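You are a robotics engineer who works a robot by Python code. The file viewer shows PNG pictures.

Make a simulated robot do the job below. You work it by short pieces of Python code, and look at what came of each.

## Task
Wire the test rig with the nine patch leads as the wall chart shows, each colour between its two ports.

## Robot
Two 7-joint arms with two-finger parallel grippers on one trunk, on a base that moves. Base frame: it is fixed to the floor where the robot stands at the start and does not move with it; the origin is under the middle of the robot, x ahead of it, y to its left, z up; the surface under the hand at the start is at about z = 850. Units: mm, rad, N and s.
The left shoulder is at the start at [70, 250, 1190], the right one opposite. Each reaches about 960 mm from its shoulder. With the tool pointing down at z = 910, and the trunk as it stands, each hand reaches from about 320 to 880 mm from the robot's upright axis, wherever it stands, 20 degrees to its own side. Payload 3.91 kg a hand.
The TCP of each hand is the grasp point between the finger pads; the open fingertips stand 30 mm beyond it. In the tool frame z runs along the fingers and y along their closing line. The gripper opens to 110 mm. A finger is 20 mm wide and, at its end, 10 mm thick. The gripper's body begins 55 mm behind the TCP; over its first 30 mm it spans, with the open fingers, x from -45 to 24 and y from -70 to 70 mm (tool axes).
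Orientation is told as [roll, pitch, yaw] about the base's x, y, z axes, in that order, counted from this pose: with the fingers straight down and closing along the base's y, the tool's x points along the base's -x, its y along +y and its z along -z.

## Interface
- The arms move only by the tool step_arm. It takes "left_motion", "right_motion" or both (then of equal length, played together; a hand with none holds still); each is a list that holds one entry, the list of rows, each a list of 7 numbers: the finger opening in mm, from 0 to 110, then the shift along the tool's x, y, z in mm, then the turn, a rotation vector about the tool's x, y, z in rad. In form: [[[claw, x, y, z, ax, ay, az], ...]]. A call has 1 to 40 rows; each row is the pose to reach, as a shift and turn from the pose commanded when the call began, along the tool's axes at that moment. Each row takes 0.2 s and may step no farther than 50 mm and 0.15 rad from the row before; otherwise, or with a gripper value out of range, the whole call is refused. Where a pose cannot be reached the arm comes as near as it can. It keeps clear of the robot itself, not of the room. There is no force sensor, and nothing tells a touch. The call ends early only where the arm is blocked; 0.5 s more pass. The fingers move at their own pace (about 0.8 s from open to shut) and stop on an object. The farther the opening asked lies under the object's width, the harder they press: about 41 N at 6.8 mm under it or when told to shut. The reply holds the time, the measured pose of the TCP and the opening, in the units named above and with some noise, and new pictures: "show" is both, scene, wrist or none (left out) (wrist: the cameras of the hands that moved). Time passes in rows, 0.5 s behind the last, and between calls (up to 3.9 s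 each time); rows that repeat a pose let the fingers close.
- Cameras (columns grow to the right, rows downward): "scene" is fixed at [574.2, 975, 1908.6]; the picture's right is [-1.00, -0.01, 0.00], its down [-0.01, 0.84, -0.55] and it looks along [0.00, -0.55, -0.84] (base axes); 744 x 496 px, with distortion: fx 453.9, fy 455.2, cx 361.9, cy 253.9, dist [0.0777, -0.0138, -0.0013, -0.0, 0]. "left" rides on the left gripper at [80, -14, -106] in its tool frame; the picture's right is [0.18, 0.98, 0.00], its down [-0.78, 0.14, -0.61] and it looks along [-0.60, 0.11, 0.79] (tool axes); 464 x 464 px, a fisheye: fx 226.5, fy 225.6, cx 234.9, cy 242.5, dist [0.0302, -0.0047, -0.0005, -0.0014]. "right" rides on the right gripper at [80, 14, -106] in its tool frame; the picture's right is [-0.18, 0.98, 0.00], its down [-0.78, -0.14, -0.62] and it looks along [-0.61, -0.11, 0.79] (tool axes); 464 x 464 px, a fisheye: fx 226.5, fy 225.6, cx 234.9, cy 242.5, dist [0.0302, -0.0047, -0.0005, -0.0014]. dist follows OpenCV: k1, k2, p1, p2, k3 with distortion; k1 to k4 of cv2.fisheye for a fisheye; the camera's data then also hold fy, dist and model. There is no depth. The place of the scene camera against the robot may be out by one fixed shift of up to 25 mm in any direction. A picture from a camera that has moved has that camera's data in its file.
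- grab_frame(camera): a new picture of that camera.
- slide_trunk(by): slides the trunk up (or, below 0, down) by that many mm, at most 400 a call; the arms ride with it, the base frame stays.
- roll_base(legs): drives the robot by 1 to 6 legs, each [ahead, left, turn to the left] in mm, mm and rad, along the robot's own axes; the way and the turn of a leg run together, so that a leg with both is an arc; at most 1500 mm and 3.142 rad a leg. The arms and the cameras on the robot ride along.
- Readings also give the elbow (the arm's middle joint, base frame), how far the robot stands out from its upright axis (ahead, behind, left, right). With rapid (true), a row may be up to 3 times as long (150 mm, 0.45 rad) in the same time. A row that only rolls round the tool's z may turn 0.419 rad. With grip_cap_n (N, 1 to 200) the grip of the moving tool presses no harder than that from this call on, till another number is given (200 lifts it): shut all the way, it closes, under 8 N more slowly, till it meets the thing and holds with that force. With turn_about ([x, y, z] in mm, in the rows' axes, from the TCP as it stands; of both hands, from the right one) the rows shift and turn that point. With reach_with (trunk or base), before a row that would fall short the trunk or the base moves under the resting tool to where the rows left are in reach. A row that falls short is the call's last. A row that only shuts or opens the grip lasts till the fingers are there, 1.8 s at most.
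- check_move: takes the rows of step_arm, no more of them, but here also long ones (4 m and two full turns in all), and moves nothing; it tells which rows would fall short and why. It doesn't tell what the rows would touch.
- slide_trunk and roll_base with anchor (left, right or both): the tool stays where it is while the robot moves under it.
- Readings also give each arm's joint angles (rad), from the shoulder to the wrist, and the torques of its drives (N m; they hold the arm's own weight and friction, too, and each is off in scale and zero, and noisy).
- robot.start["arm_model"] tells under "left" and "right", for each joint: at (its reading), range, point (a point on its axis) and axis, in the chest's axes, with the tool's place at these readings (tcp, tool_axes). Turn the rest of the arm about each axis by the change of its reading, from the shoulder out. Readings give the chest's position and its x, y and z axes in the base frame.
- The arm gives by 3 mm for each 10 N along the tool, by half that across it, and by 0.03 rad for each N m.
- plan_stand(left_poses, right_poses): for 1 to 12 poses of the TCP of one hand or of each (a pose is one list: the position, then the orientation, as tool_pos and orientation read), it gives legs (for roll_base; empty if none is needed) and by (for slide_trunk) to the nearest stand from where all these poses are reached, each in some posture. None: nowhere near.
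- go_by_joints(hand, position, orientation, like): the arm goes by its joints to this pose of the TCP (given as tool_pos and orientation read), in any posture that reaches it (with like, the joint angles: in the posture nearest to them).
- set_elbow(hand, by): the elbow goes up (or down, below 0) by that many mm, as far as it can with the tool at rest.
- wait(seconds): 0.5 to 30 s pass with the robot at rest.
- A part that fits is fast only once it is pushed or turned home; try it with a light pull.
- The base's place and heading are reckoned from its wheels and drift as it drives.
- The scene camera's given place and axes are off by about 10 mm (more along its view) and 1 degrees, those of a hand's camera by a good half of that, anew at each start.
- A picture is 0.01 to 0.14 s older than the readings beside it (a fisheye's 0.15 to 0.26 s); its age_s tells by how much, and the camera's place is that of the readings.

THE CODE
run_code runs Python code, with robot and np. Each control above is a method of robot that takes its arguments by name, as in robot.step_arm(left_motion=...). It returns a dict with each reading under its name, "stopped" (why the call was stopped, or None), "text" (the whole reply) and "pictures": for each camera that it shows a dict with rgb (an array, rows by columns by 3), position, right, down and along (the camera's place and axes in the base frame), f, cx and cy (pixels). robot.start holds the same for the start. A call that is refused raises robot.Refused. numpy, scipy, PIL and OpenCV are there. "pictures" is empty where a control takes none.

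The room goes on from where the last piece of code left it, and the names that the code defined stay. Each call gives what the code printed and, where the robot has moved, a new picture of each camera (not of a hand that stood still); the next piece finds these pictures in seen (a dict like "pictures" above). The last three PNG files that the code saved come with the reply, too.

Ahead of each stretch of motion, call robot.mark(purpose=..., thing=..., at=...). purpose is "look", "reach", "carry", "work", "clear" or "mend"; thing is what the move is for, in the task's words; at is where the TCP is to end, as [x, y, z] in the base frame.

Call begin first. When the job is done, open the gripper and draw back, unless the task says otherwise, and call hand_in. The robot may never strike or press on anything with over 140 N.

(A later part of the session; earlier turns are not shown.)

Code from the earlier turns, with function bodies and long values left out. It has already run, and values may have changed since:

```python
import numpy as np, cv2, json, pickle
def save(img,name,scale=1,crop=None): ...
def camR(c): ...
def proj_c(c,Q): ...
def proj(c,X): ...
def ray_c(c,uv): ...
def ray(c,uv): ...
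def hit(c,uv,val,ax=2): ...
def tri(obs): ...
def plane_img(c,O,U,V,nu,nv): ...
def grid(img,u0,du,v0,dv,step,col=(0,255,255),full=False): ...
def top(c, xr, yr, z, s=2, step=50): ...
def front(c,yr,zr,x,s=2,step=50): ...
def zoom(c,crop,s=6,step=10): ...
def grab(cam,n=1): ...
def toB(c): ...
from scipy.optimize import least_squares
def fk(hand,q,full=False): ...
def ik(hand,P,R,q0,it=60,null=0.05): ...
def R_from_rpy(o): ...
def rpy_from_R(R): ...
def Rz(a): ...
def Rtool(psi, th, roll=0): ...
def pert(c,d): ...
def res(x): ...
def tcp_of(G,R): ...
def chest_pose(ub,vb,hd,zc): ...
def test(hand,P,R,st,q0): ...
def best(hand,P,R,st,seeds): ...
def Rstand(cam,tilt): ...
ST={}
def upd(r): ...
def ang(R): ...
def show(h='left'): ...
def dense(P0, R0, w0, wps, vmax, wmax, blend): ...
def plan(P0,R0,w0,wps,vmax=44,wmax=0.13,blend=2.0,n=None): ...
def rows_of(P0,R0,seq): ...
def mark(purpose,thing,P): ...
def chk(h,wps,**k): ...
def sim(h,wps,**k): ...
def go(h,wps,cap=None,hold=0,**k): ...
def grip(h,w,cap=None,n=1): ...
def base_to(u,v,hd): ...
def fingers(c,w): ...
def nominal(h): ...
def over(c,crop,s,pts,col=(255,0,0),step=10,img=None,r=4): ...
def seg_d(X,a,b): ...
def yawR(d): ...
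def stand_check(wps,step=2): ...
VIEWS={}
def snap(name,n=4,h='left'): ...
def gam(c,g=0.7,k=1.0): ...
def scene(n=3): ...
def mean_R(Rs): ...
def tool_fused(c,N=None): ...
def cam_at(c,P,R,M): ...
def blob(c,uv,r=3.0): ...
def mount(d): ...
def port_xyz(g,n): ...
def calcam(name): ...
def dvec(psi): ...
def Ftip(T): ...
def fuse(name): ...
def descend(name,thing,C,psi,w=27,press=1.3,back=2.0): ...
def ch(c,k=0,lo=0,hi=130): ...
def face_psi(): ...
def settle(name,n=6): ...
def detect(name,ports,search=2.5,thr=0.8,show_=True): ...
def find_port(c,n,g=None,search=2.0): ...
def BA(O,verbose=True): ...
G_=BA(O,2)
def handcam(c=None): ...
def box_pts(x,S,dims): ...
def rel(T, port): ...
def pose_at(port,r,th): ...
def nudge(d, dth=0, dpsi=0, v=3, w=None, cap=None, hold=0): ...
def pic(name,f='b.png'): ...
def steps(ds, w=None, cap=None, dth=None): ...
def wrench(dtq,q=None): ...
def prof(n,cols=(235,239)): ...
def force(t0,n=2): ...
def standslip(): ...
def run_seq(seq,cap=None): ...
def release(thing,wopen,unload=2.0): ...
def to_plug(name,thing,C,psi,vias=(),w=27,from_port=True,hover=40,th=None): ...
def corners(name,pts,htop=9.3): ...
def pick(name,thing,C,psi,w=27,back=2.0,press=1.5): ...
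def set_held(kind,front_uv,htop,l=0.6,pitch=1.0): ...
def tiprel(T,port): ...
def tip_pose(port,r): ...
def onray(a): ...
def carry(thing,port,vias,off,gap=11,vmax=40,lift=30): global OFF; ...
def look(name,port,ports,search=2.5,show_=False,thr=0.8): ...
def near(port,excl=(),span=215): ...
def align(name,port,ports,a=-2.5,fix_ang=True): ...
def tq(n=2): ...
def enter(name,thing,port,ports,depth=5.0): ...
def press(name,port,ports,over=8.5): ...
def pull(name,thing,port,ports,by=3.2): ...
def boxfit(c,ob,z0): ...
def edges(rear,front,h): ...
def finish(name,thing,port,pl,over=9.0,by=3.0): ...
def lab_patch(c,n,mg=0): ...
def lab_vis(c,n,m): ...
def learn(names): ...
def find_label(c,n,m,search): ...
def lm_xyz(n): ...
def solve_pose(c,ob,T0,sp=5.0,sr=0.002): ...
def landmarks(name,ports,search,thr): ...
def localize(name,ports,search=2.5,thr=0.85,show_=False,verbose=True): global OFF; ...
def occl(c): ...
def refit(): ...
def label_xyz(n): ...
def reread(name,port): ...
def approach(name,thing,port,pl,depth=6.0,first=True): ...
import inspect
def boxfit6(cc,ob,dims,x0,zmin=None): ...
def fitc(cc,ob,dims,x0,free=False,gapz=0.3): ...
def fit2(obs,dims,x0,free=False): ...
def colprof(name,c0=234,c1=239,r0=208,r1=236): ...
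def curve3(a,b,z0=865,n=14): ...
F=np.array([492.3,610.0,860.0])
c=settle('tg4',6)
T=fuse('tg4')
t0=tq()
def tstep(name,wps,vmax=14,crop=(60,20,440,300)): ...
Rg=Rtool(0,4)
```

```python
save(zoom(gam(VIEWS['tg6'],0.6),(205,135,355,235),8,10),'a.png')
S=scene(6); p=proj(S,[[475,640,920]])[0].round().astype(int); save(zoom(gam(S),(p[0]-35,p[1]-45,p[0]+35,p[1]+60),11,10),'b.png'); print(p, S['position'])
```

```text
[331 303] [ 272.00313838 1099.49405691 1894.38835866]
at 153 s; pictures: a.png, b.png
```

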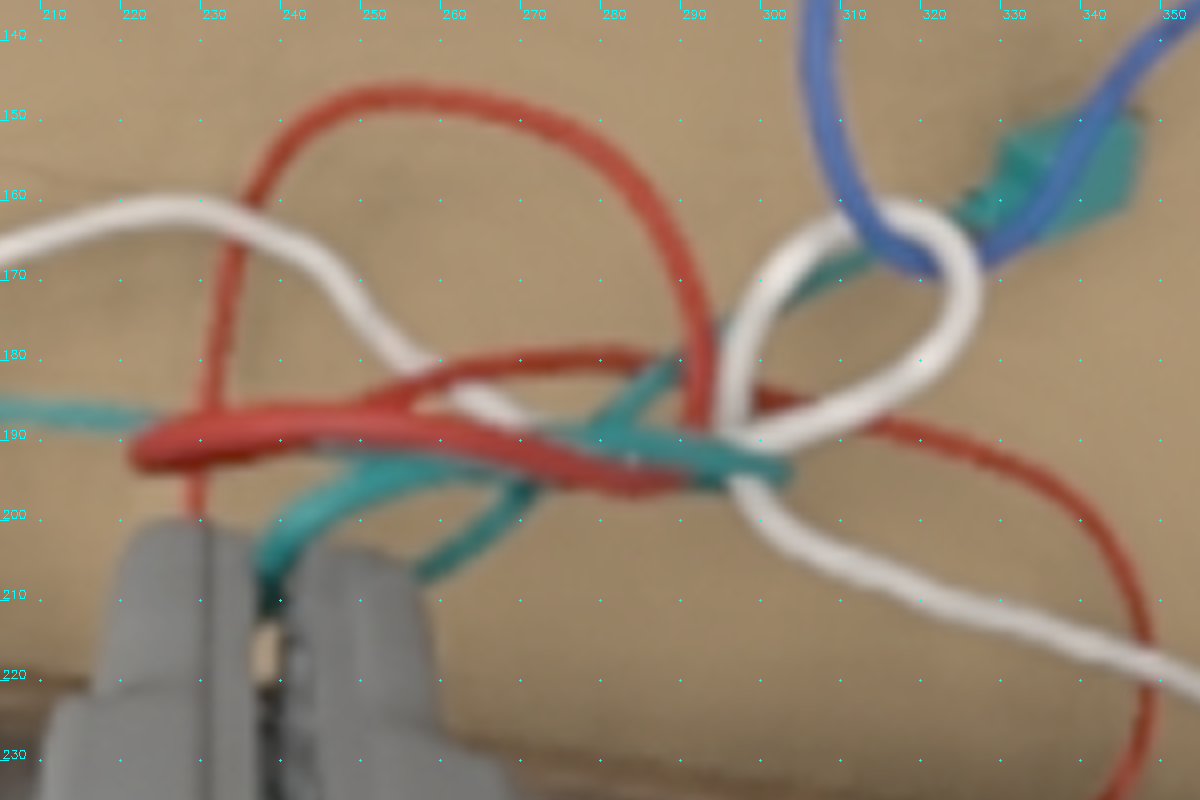

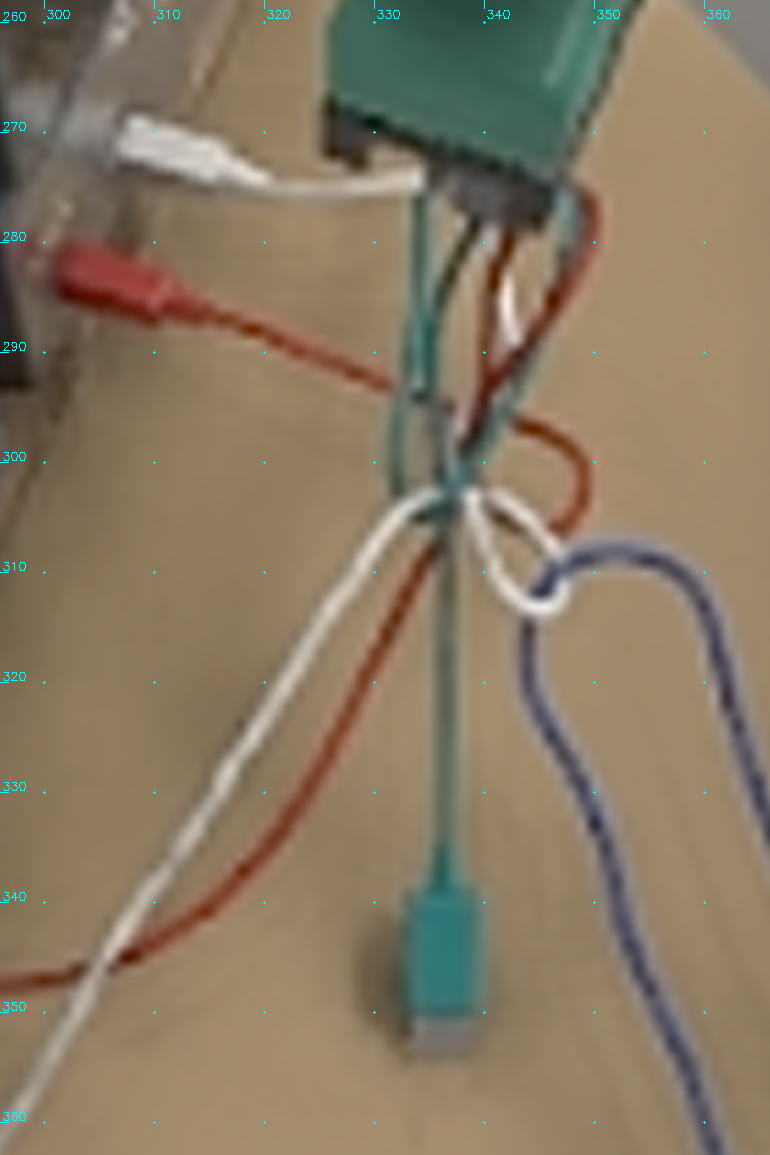

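```python
tstep('tg7',[(tcp_of([458,535,1012],Rg),Rg,0)],vmax=12)
```

```text
[ 459.5  534.5 1010.7] [-0.    3.86 -0.14] w 2.9 force [ 0.3 -2.4  0.4]
at 155 s; pictures: scene, left, a.png, b.png
```

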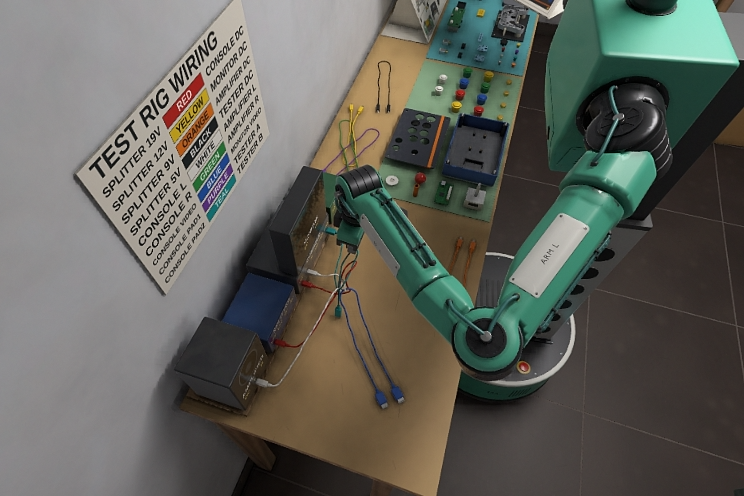

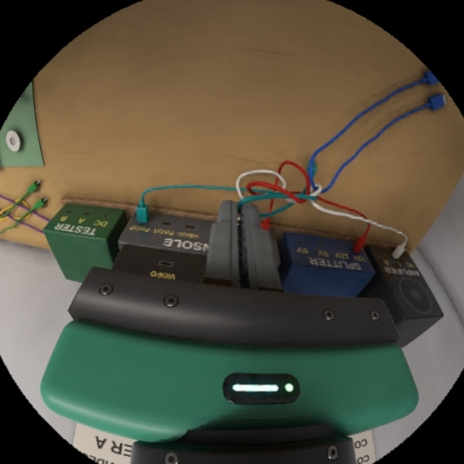

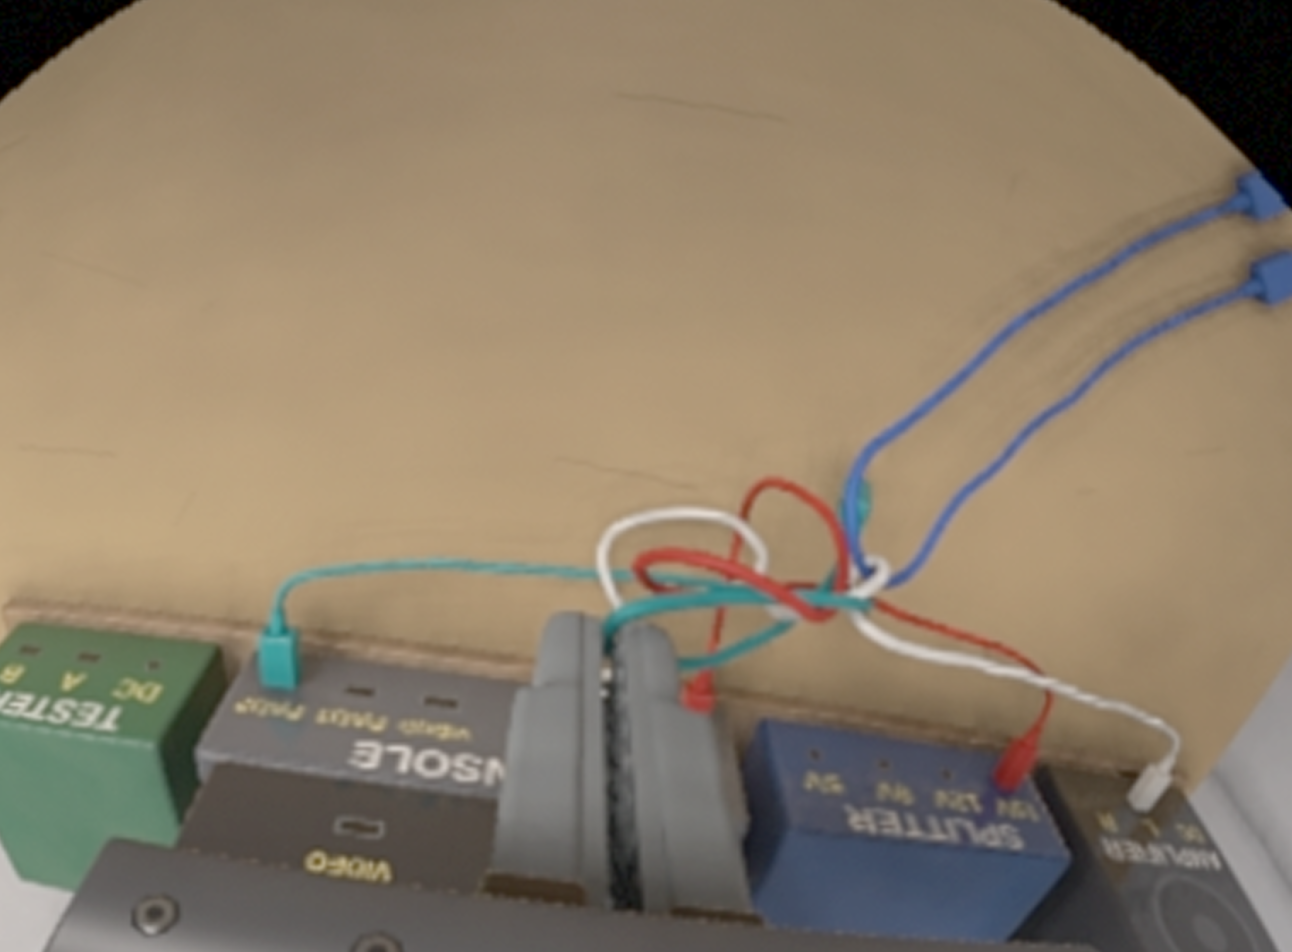

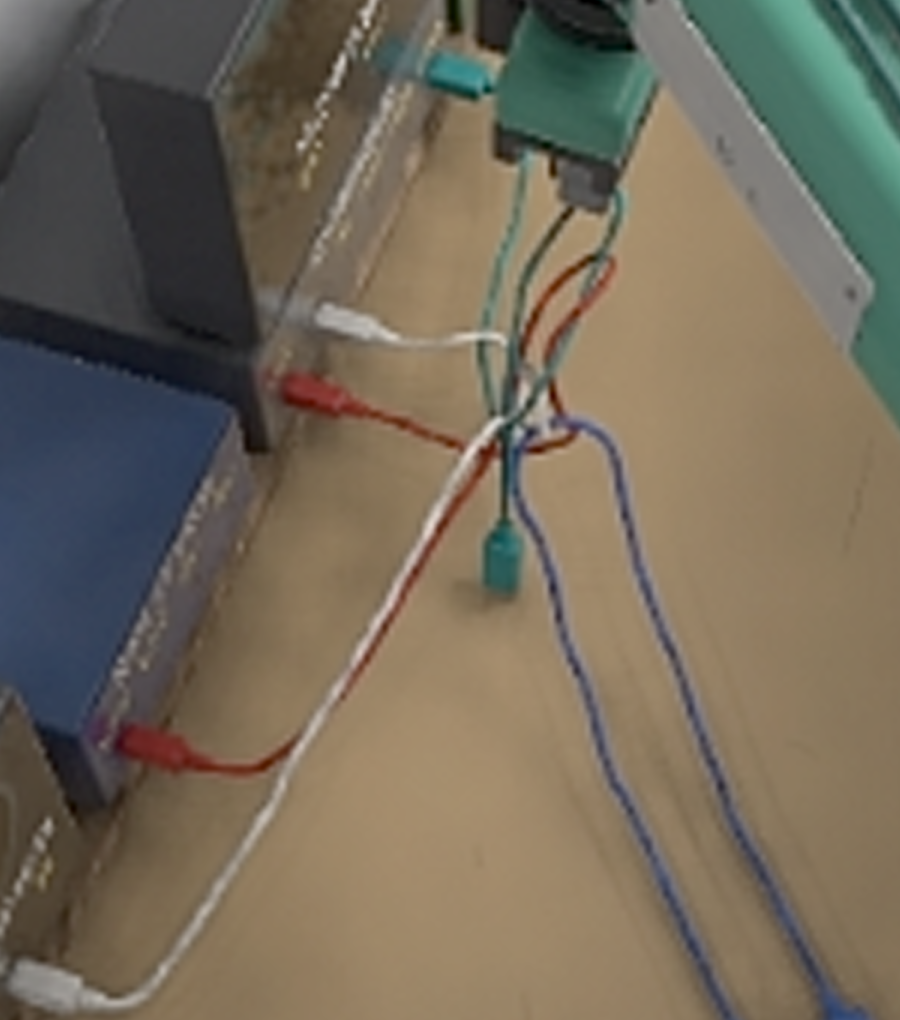

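```python
def tstep(name,wps,vmax=12,crop=(170,120,380,270),ctr=(480,580,930)):
    go('left',wps,vmax=vmax); c=settle(name,4); T=fuse(name); print(Ftip(T).round(1),ang(T[1]),'w',ST['left']['w'],'force',force(t0))
    save(zoom(gam(c,0.6),crop,6,0),'a.png')
    S=scene(5); p=proj(S,[ctr])[0].round().astype(int); save(zoom(gam(S),(p[0]-60,p[1]-55,p[0]+50,p[1]+75),8,0),'b.png')
tstep('tg8',[(tcp_of([457,495,1040],Rg),Rg,0)],vmax=10)
```

```text
[ 454.9  495.4 1040.3] [-0.07  3.84 -0.03] w 2.9 force [ 0.1 -4.5  1.2]
at 158 s; pictures: scene, left, a.png, b.png
```

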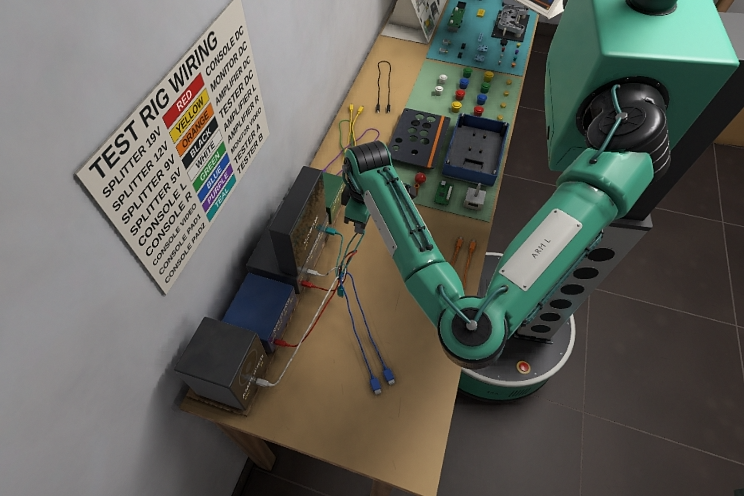

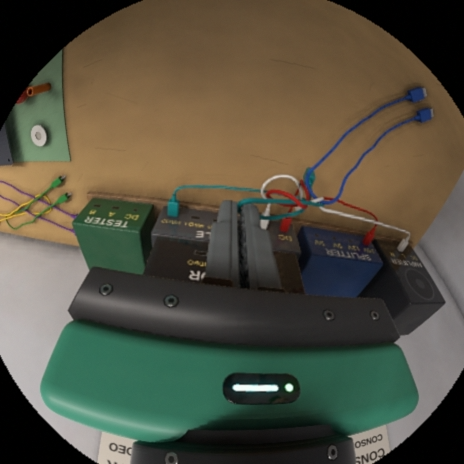

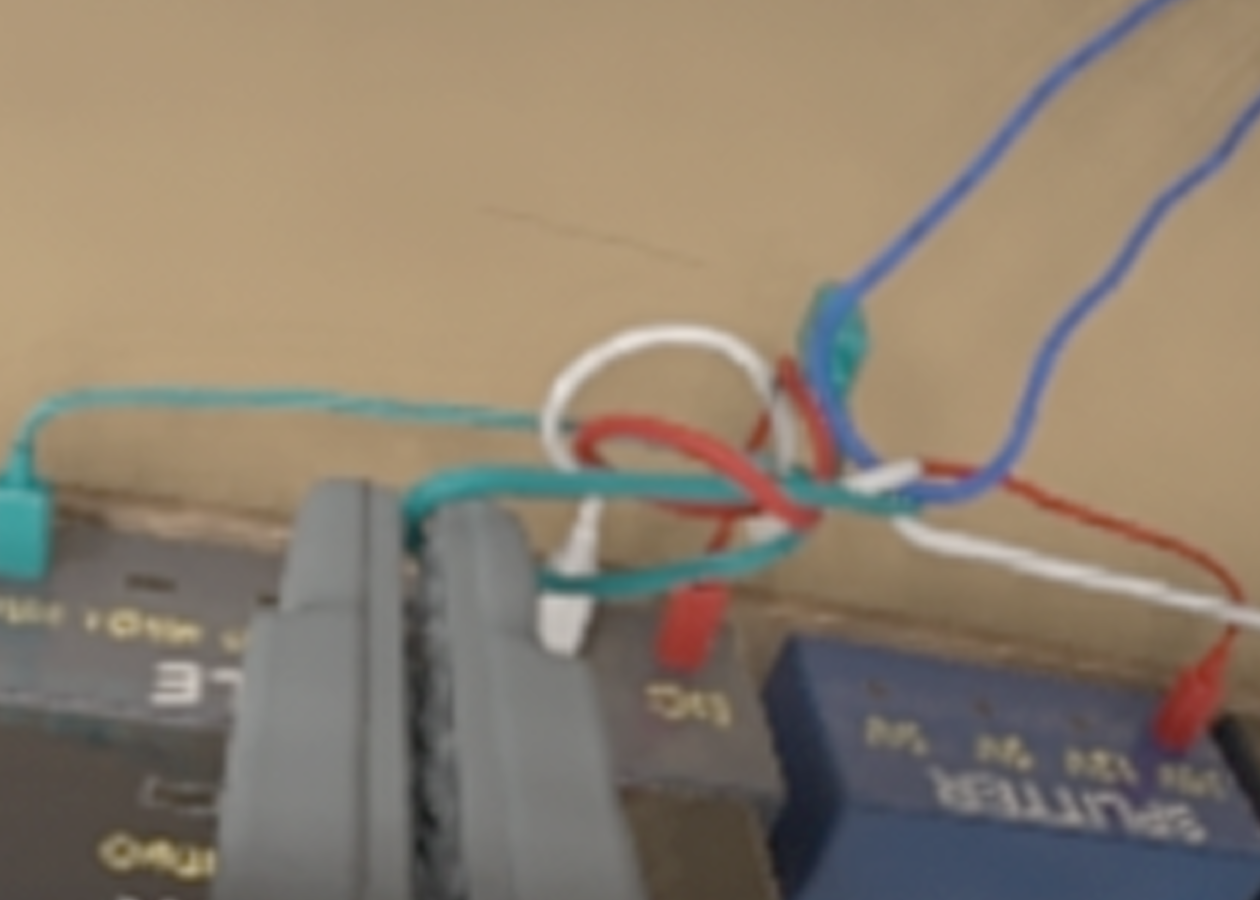

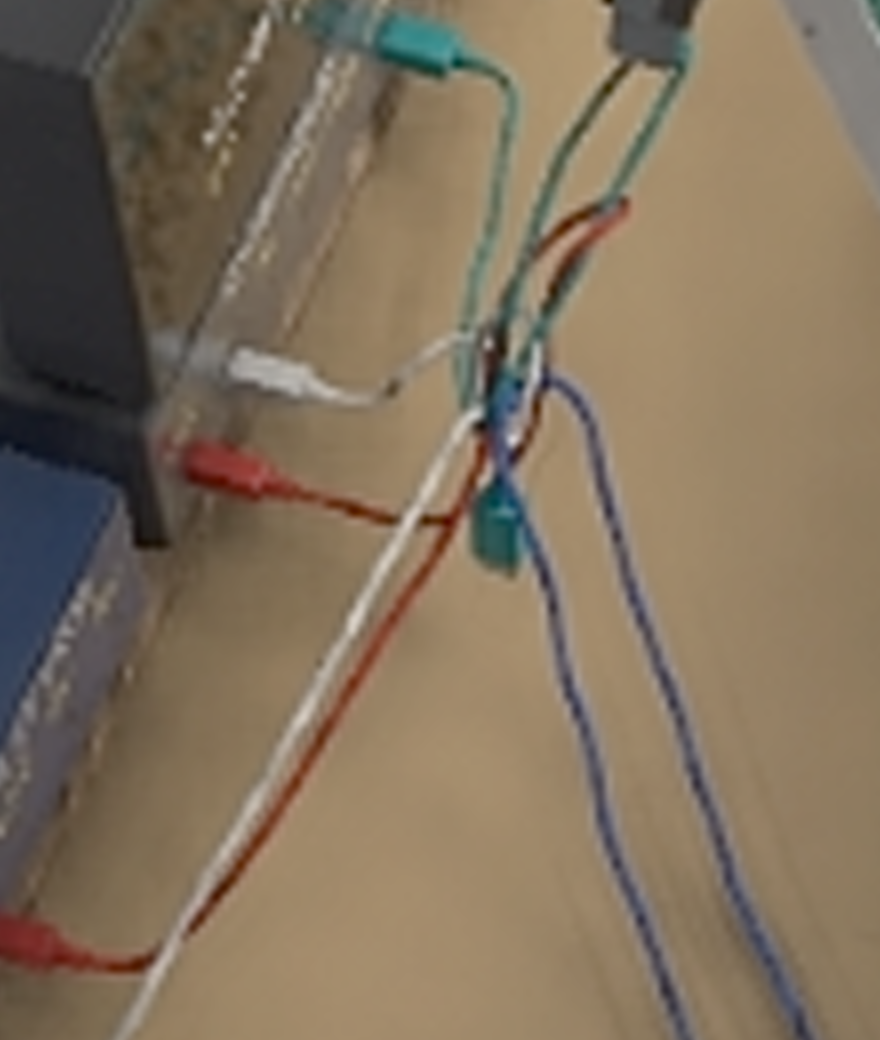

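```python
t0=tq()
tstep('tg9',[(tcp_of([460,478,1065],Rg),Rg,0)],vmax=7,crop=(160,140,430,275),ctr=(480,570,940))
```

```text
[ 460.4  477.9 1064.1] [-0.03  4.31  0.23] w 2.9 force [0.6 0.1 0.7]
at 160 s; pictures: scene, left, a.png, b.png
```

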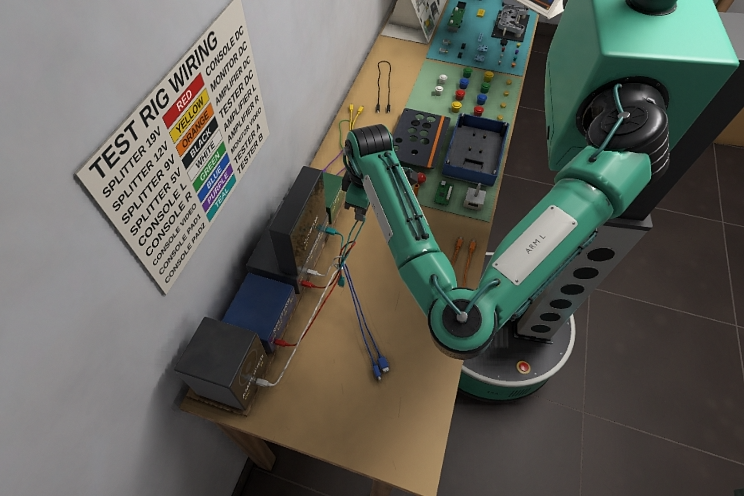

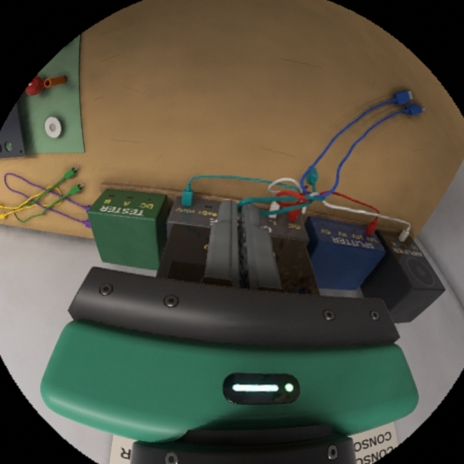

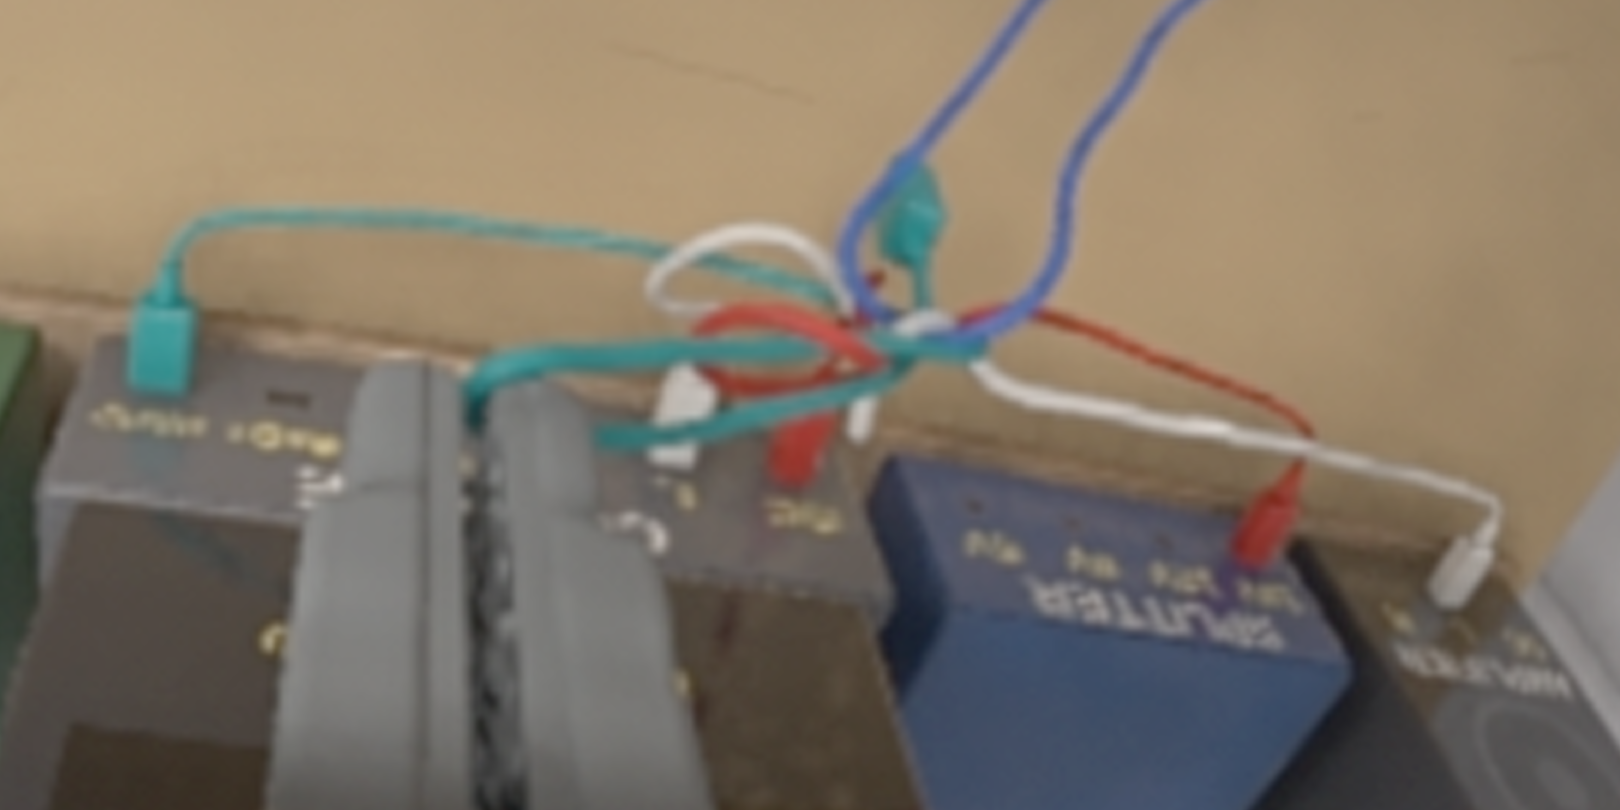

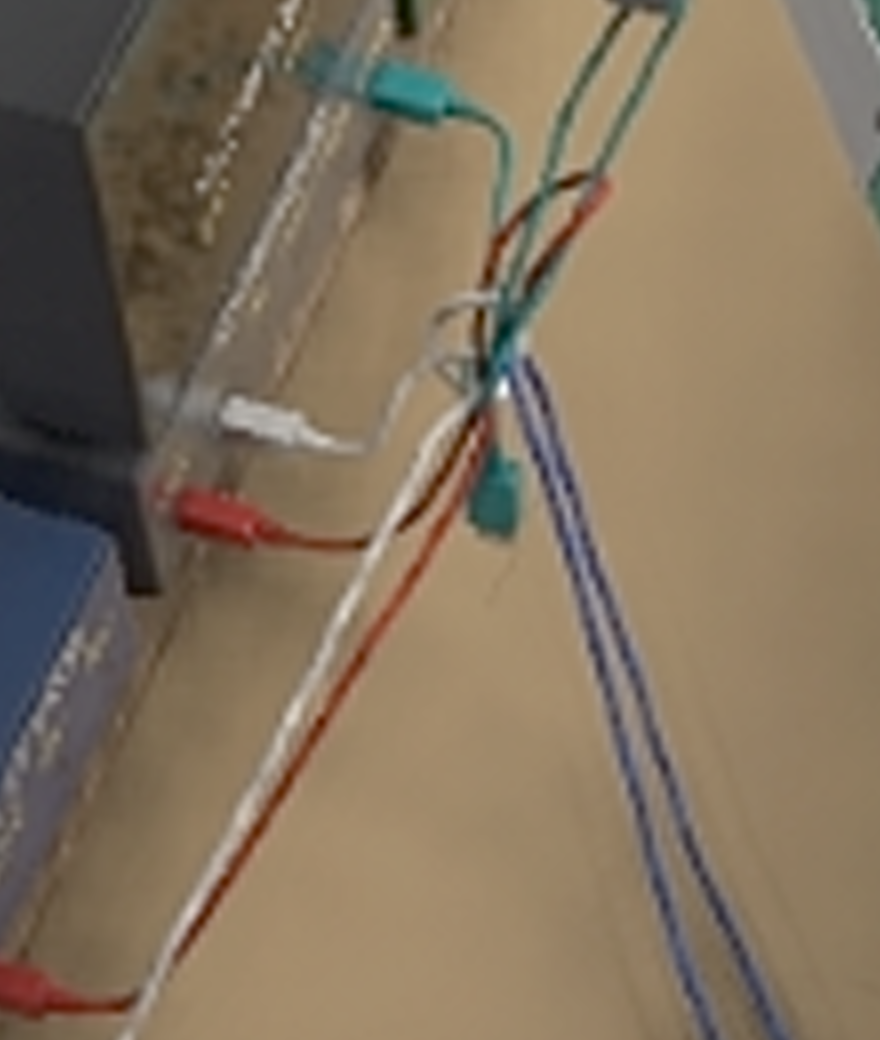

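```python
S=scene(6); p=proj(S,[(480,570,940)])[0].round().astype(int); o=np.array([p[0]-60,p[1]-55]); c9=calcam('tg9')
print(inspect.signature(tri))
def tri2(ca,ua,cb,ub):
    f=lambda X: np.r_[(proj(ca,[X])[0]-ua),(proj(cb,[X])[0]-ub)*2]
    s=least_squares(f,[480,580,920]); return s.x.round(1),s.fun.round(1)
hp=lambda x,y: np.array([160+x/6,140+y/6]); sp=lambda x,y: o+np.array([x,y])/8
for n,a,b in (('H',hp(975,350),sp(485,395)),('plug',hp(910,205),sp(495,497)),('redtop',hp(700,335),sp(603,185)),('PAD2',hp(162,345),sp(410,92)),('conL',hp(685,420),sp(260,418)),('conDC',hp(800,445),sp(215,517))):
    print(n,*tri2(c9,a,S,b))
save(zoom(gam(VIEWS['tg9'],0.6),(262,158,342,222),16,10),'a.png')
save(zoom(gam(S),(o[0]+38,o[1]+15,o[0]+88,o[1]+75),18,0),'b.png')
```

```text
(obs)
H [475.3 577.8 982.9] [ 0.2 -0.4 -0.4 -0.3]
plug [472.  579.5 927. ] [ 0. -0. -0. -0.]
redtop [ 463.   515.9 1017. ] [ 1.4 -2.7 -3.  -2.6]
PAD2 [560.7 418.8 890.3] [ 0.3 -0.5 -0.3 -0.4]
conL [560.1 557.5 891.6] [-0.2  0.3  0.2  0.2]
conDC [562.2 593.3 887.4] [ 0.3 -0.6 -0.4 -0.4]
at 160 s; pictures: a.png, b.png
```

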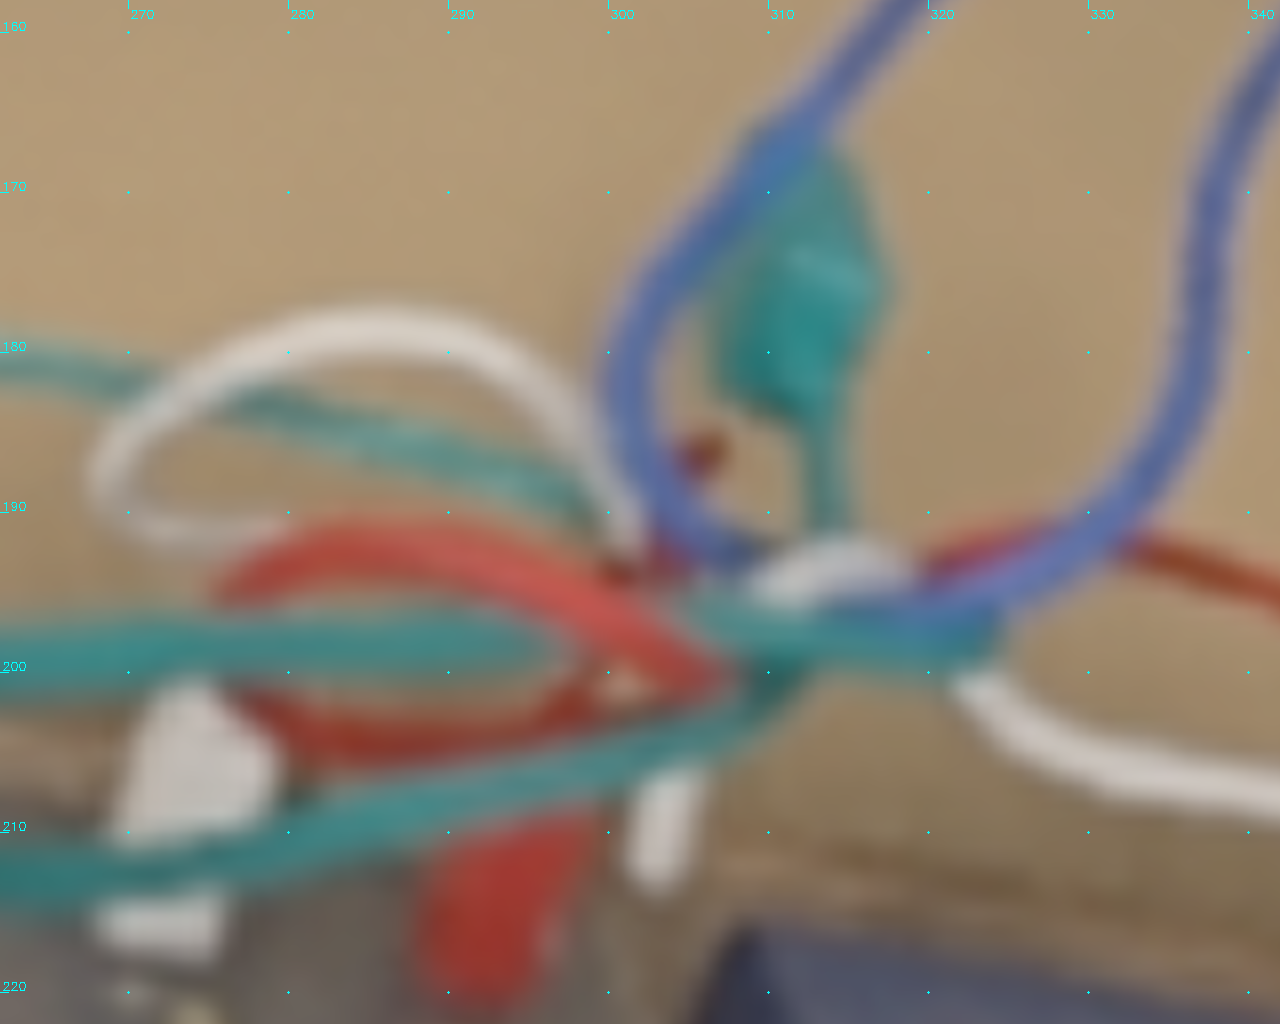

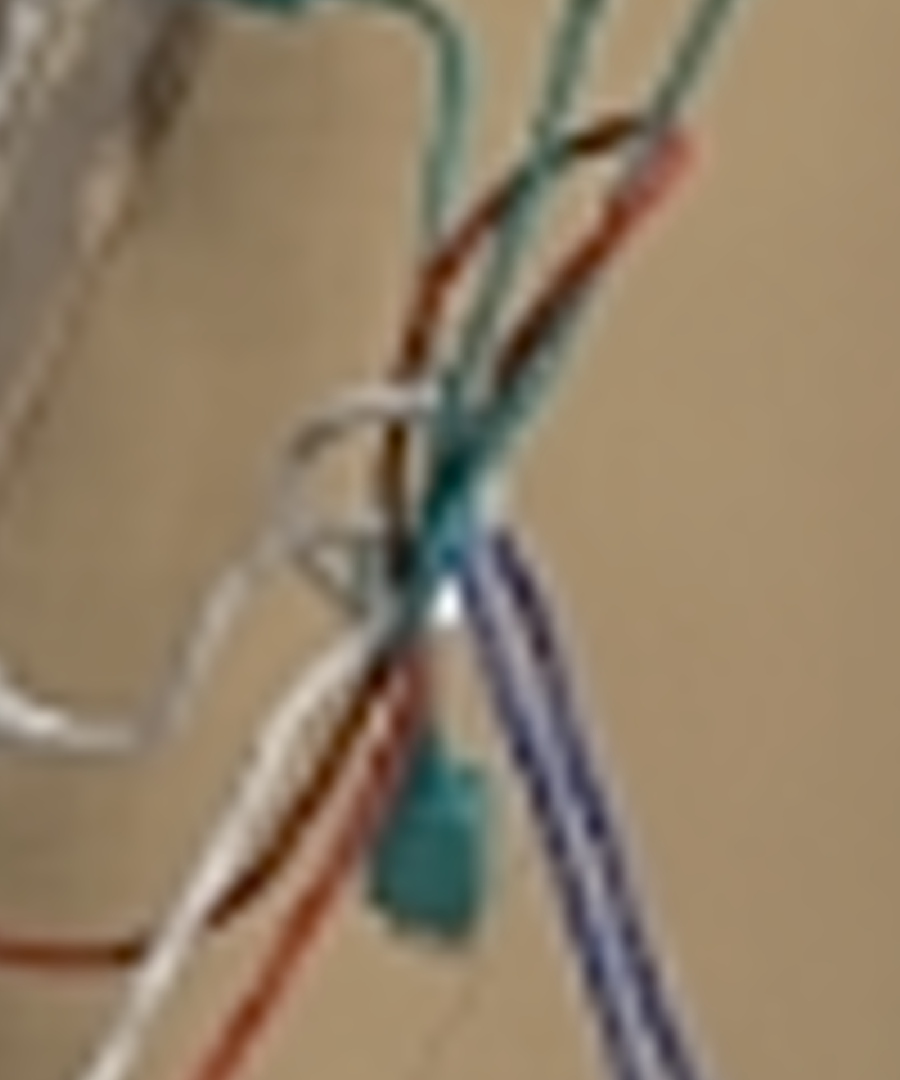

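```python
t0=tq()
tstep('tg10',[(tcp_of([457,445,1040],Rg),Rg,0),(tcp_of([452,415,1005],Rg),Rg,0)],vmax=10,crop=(200,130,450,275),ctr=(480,540,930))
```

```text
[ 452.   414.4 1006. ] [-0.    4.   -0.16] w 2.9 force [-0.4 -1.6 -0.3]
at 163 s; pictures: scene, left, a.png, b.png
```

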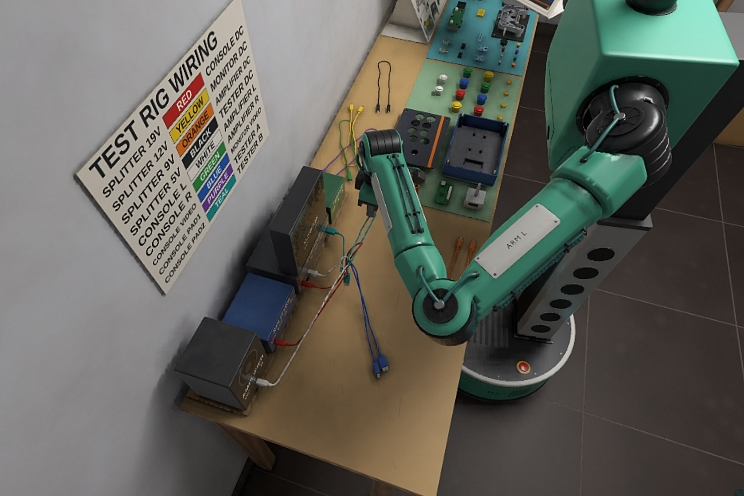

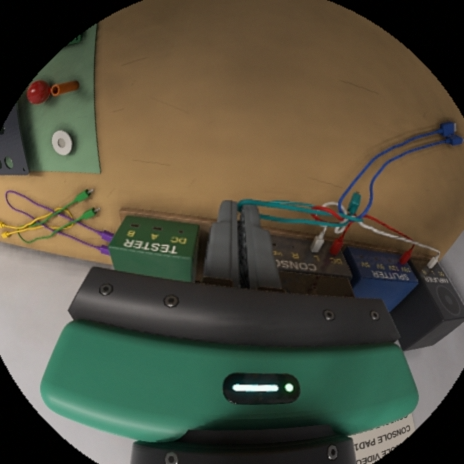

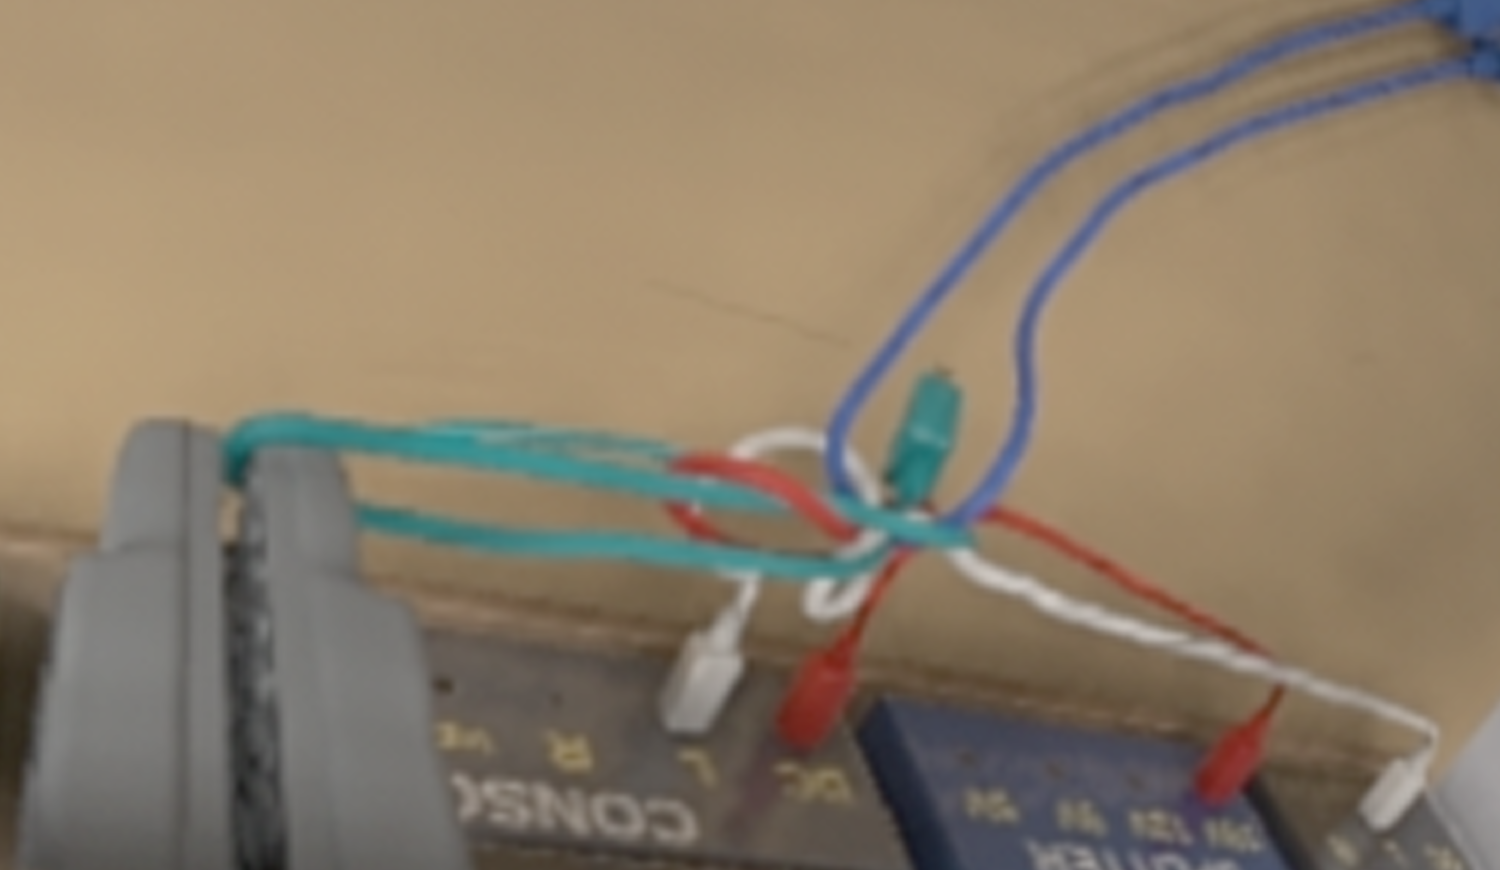

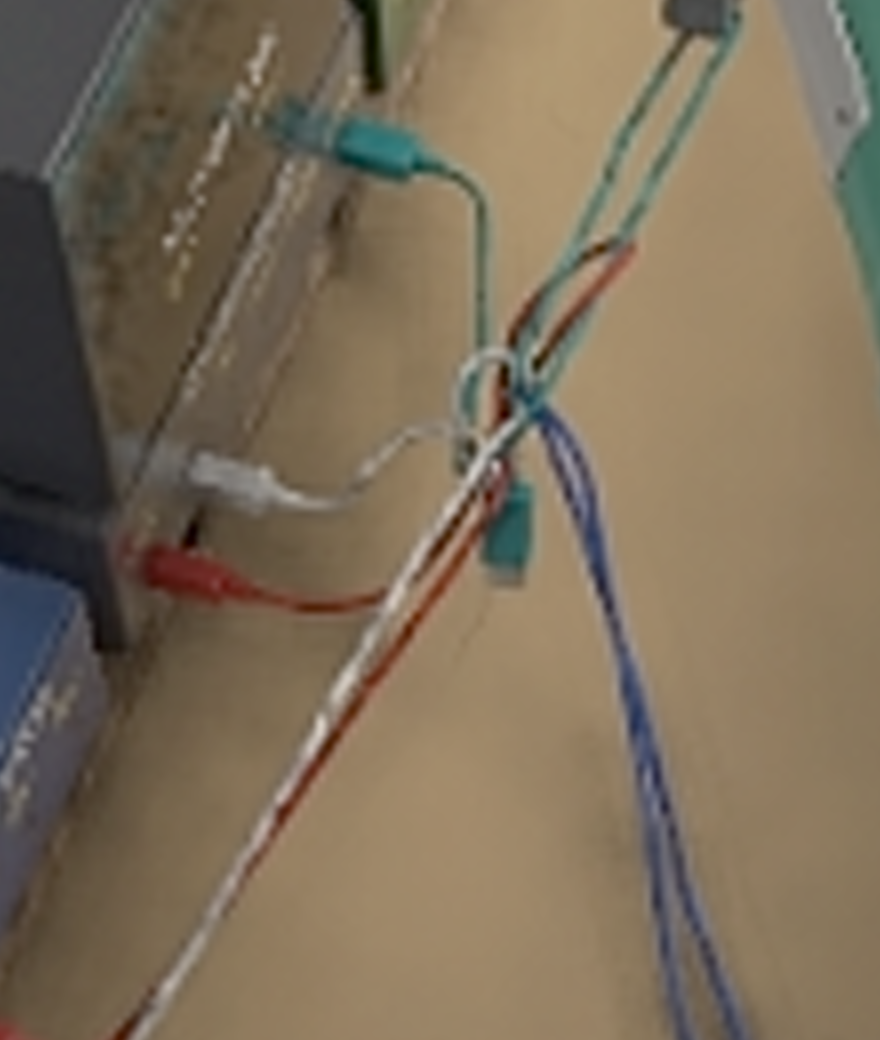

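```python
S=scene(8); p=proj(S,[(480,540,930)])[0].round().astype(int); o=np.array([p[0]-60,p[1]-55]); c9=calcam('tg10')
hp=lambda x,y: np.array([200+x/6,130+y/6]); sp=lambda x,y: o+np.array([x,y])/8
for n,a,b in (('H',hp(965,540),sp(505,435)),('plug',hp(928,415),sp(508,528)),('redtop',hp(680,470),sp(628,248))):
    print(n,*tri2(c9,a,S,b))
save(zoom(gam(VIEWS['tg10'],0.6),(305,185,385,250),16,10),'a.png')
save(zoom(gam(S),(o[0]+38,o[1]+22,o[0]+88,o[1]+82),18,0),'b.png')
```

```text
H [467.  551.7 954.4] [-0.4  0.6  0.7  0.5]
plug [463.2 560.3 914.7] [-0.4  0.7  0.7  0.5]
redtop [453.6 483.6 971.7] [ 0.8 -1.5 -1.8 -1.6]
at 163 s; pictures: a.png, b.png
```

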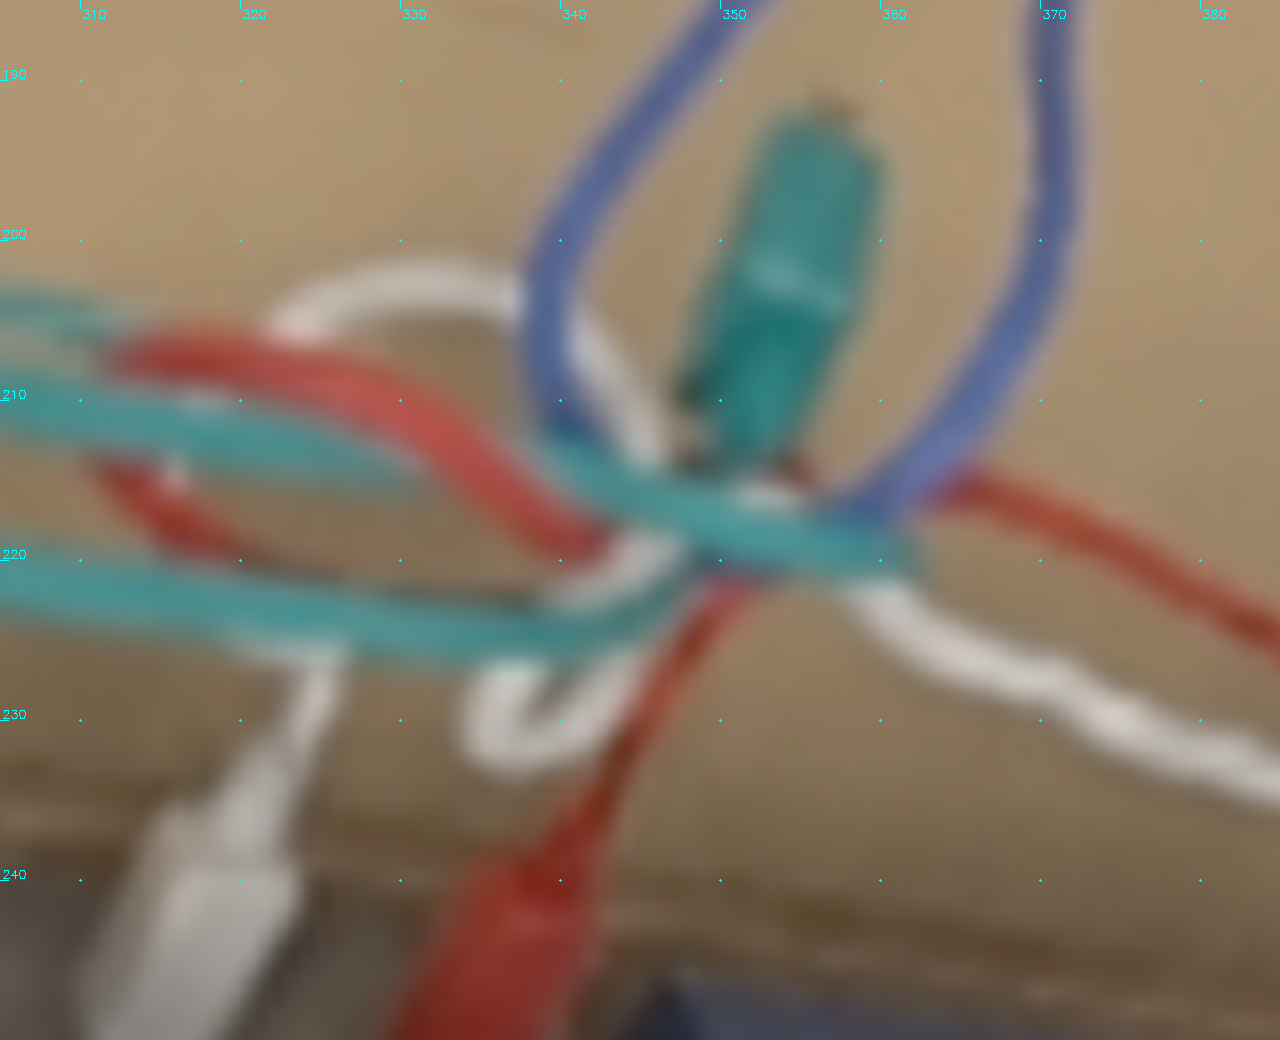

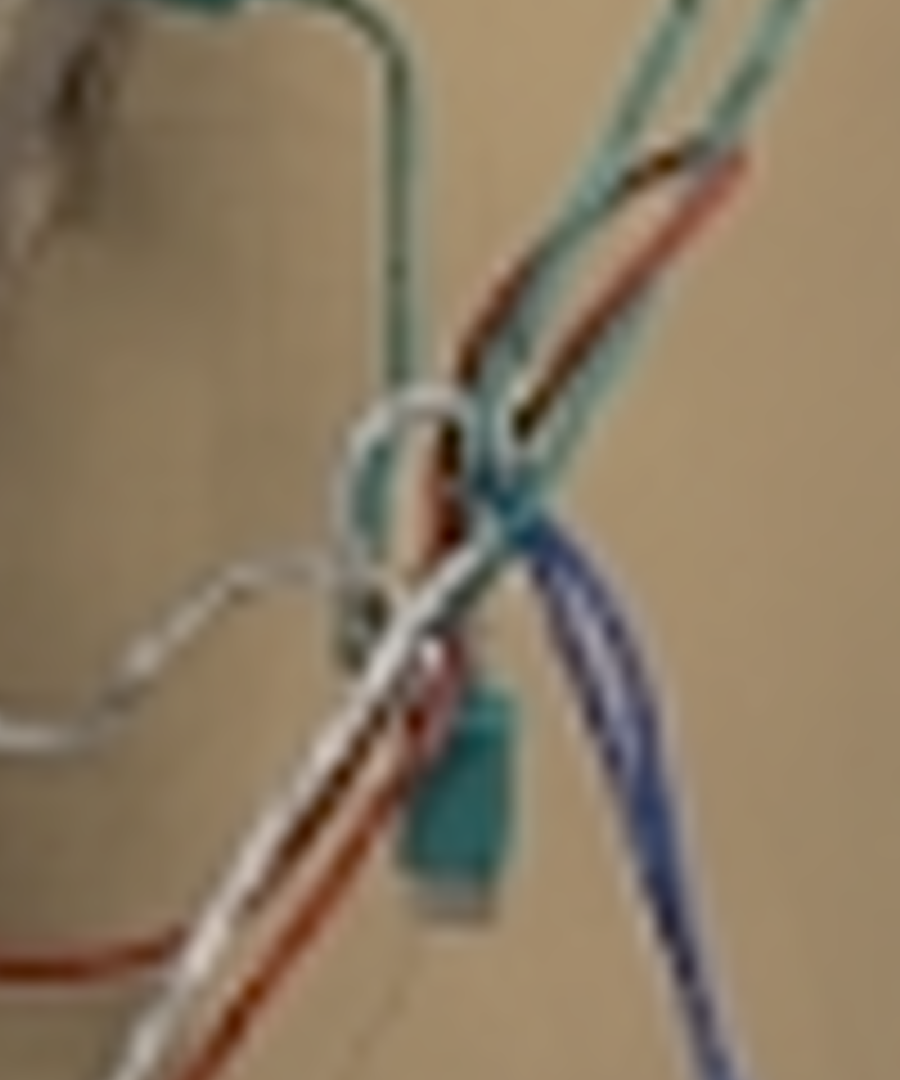

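```python
t0=tq()
tstep('tg11',[(tcp_of([452,380,1003],Rg),Rg,0)],vmax=6,crop=(220,150,460,285),ctr=(480,520,930))
```

```text
[ 452.2  379.9 1002.4] [-0.02  3.88  0.05] w 2.9 force [-0.4 -1.8  1.2]
at 165 s; pictures: scene, left, a.png, b.png
```

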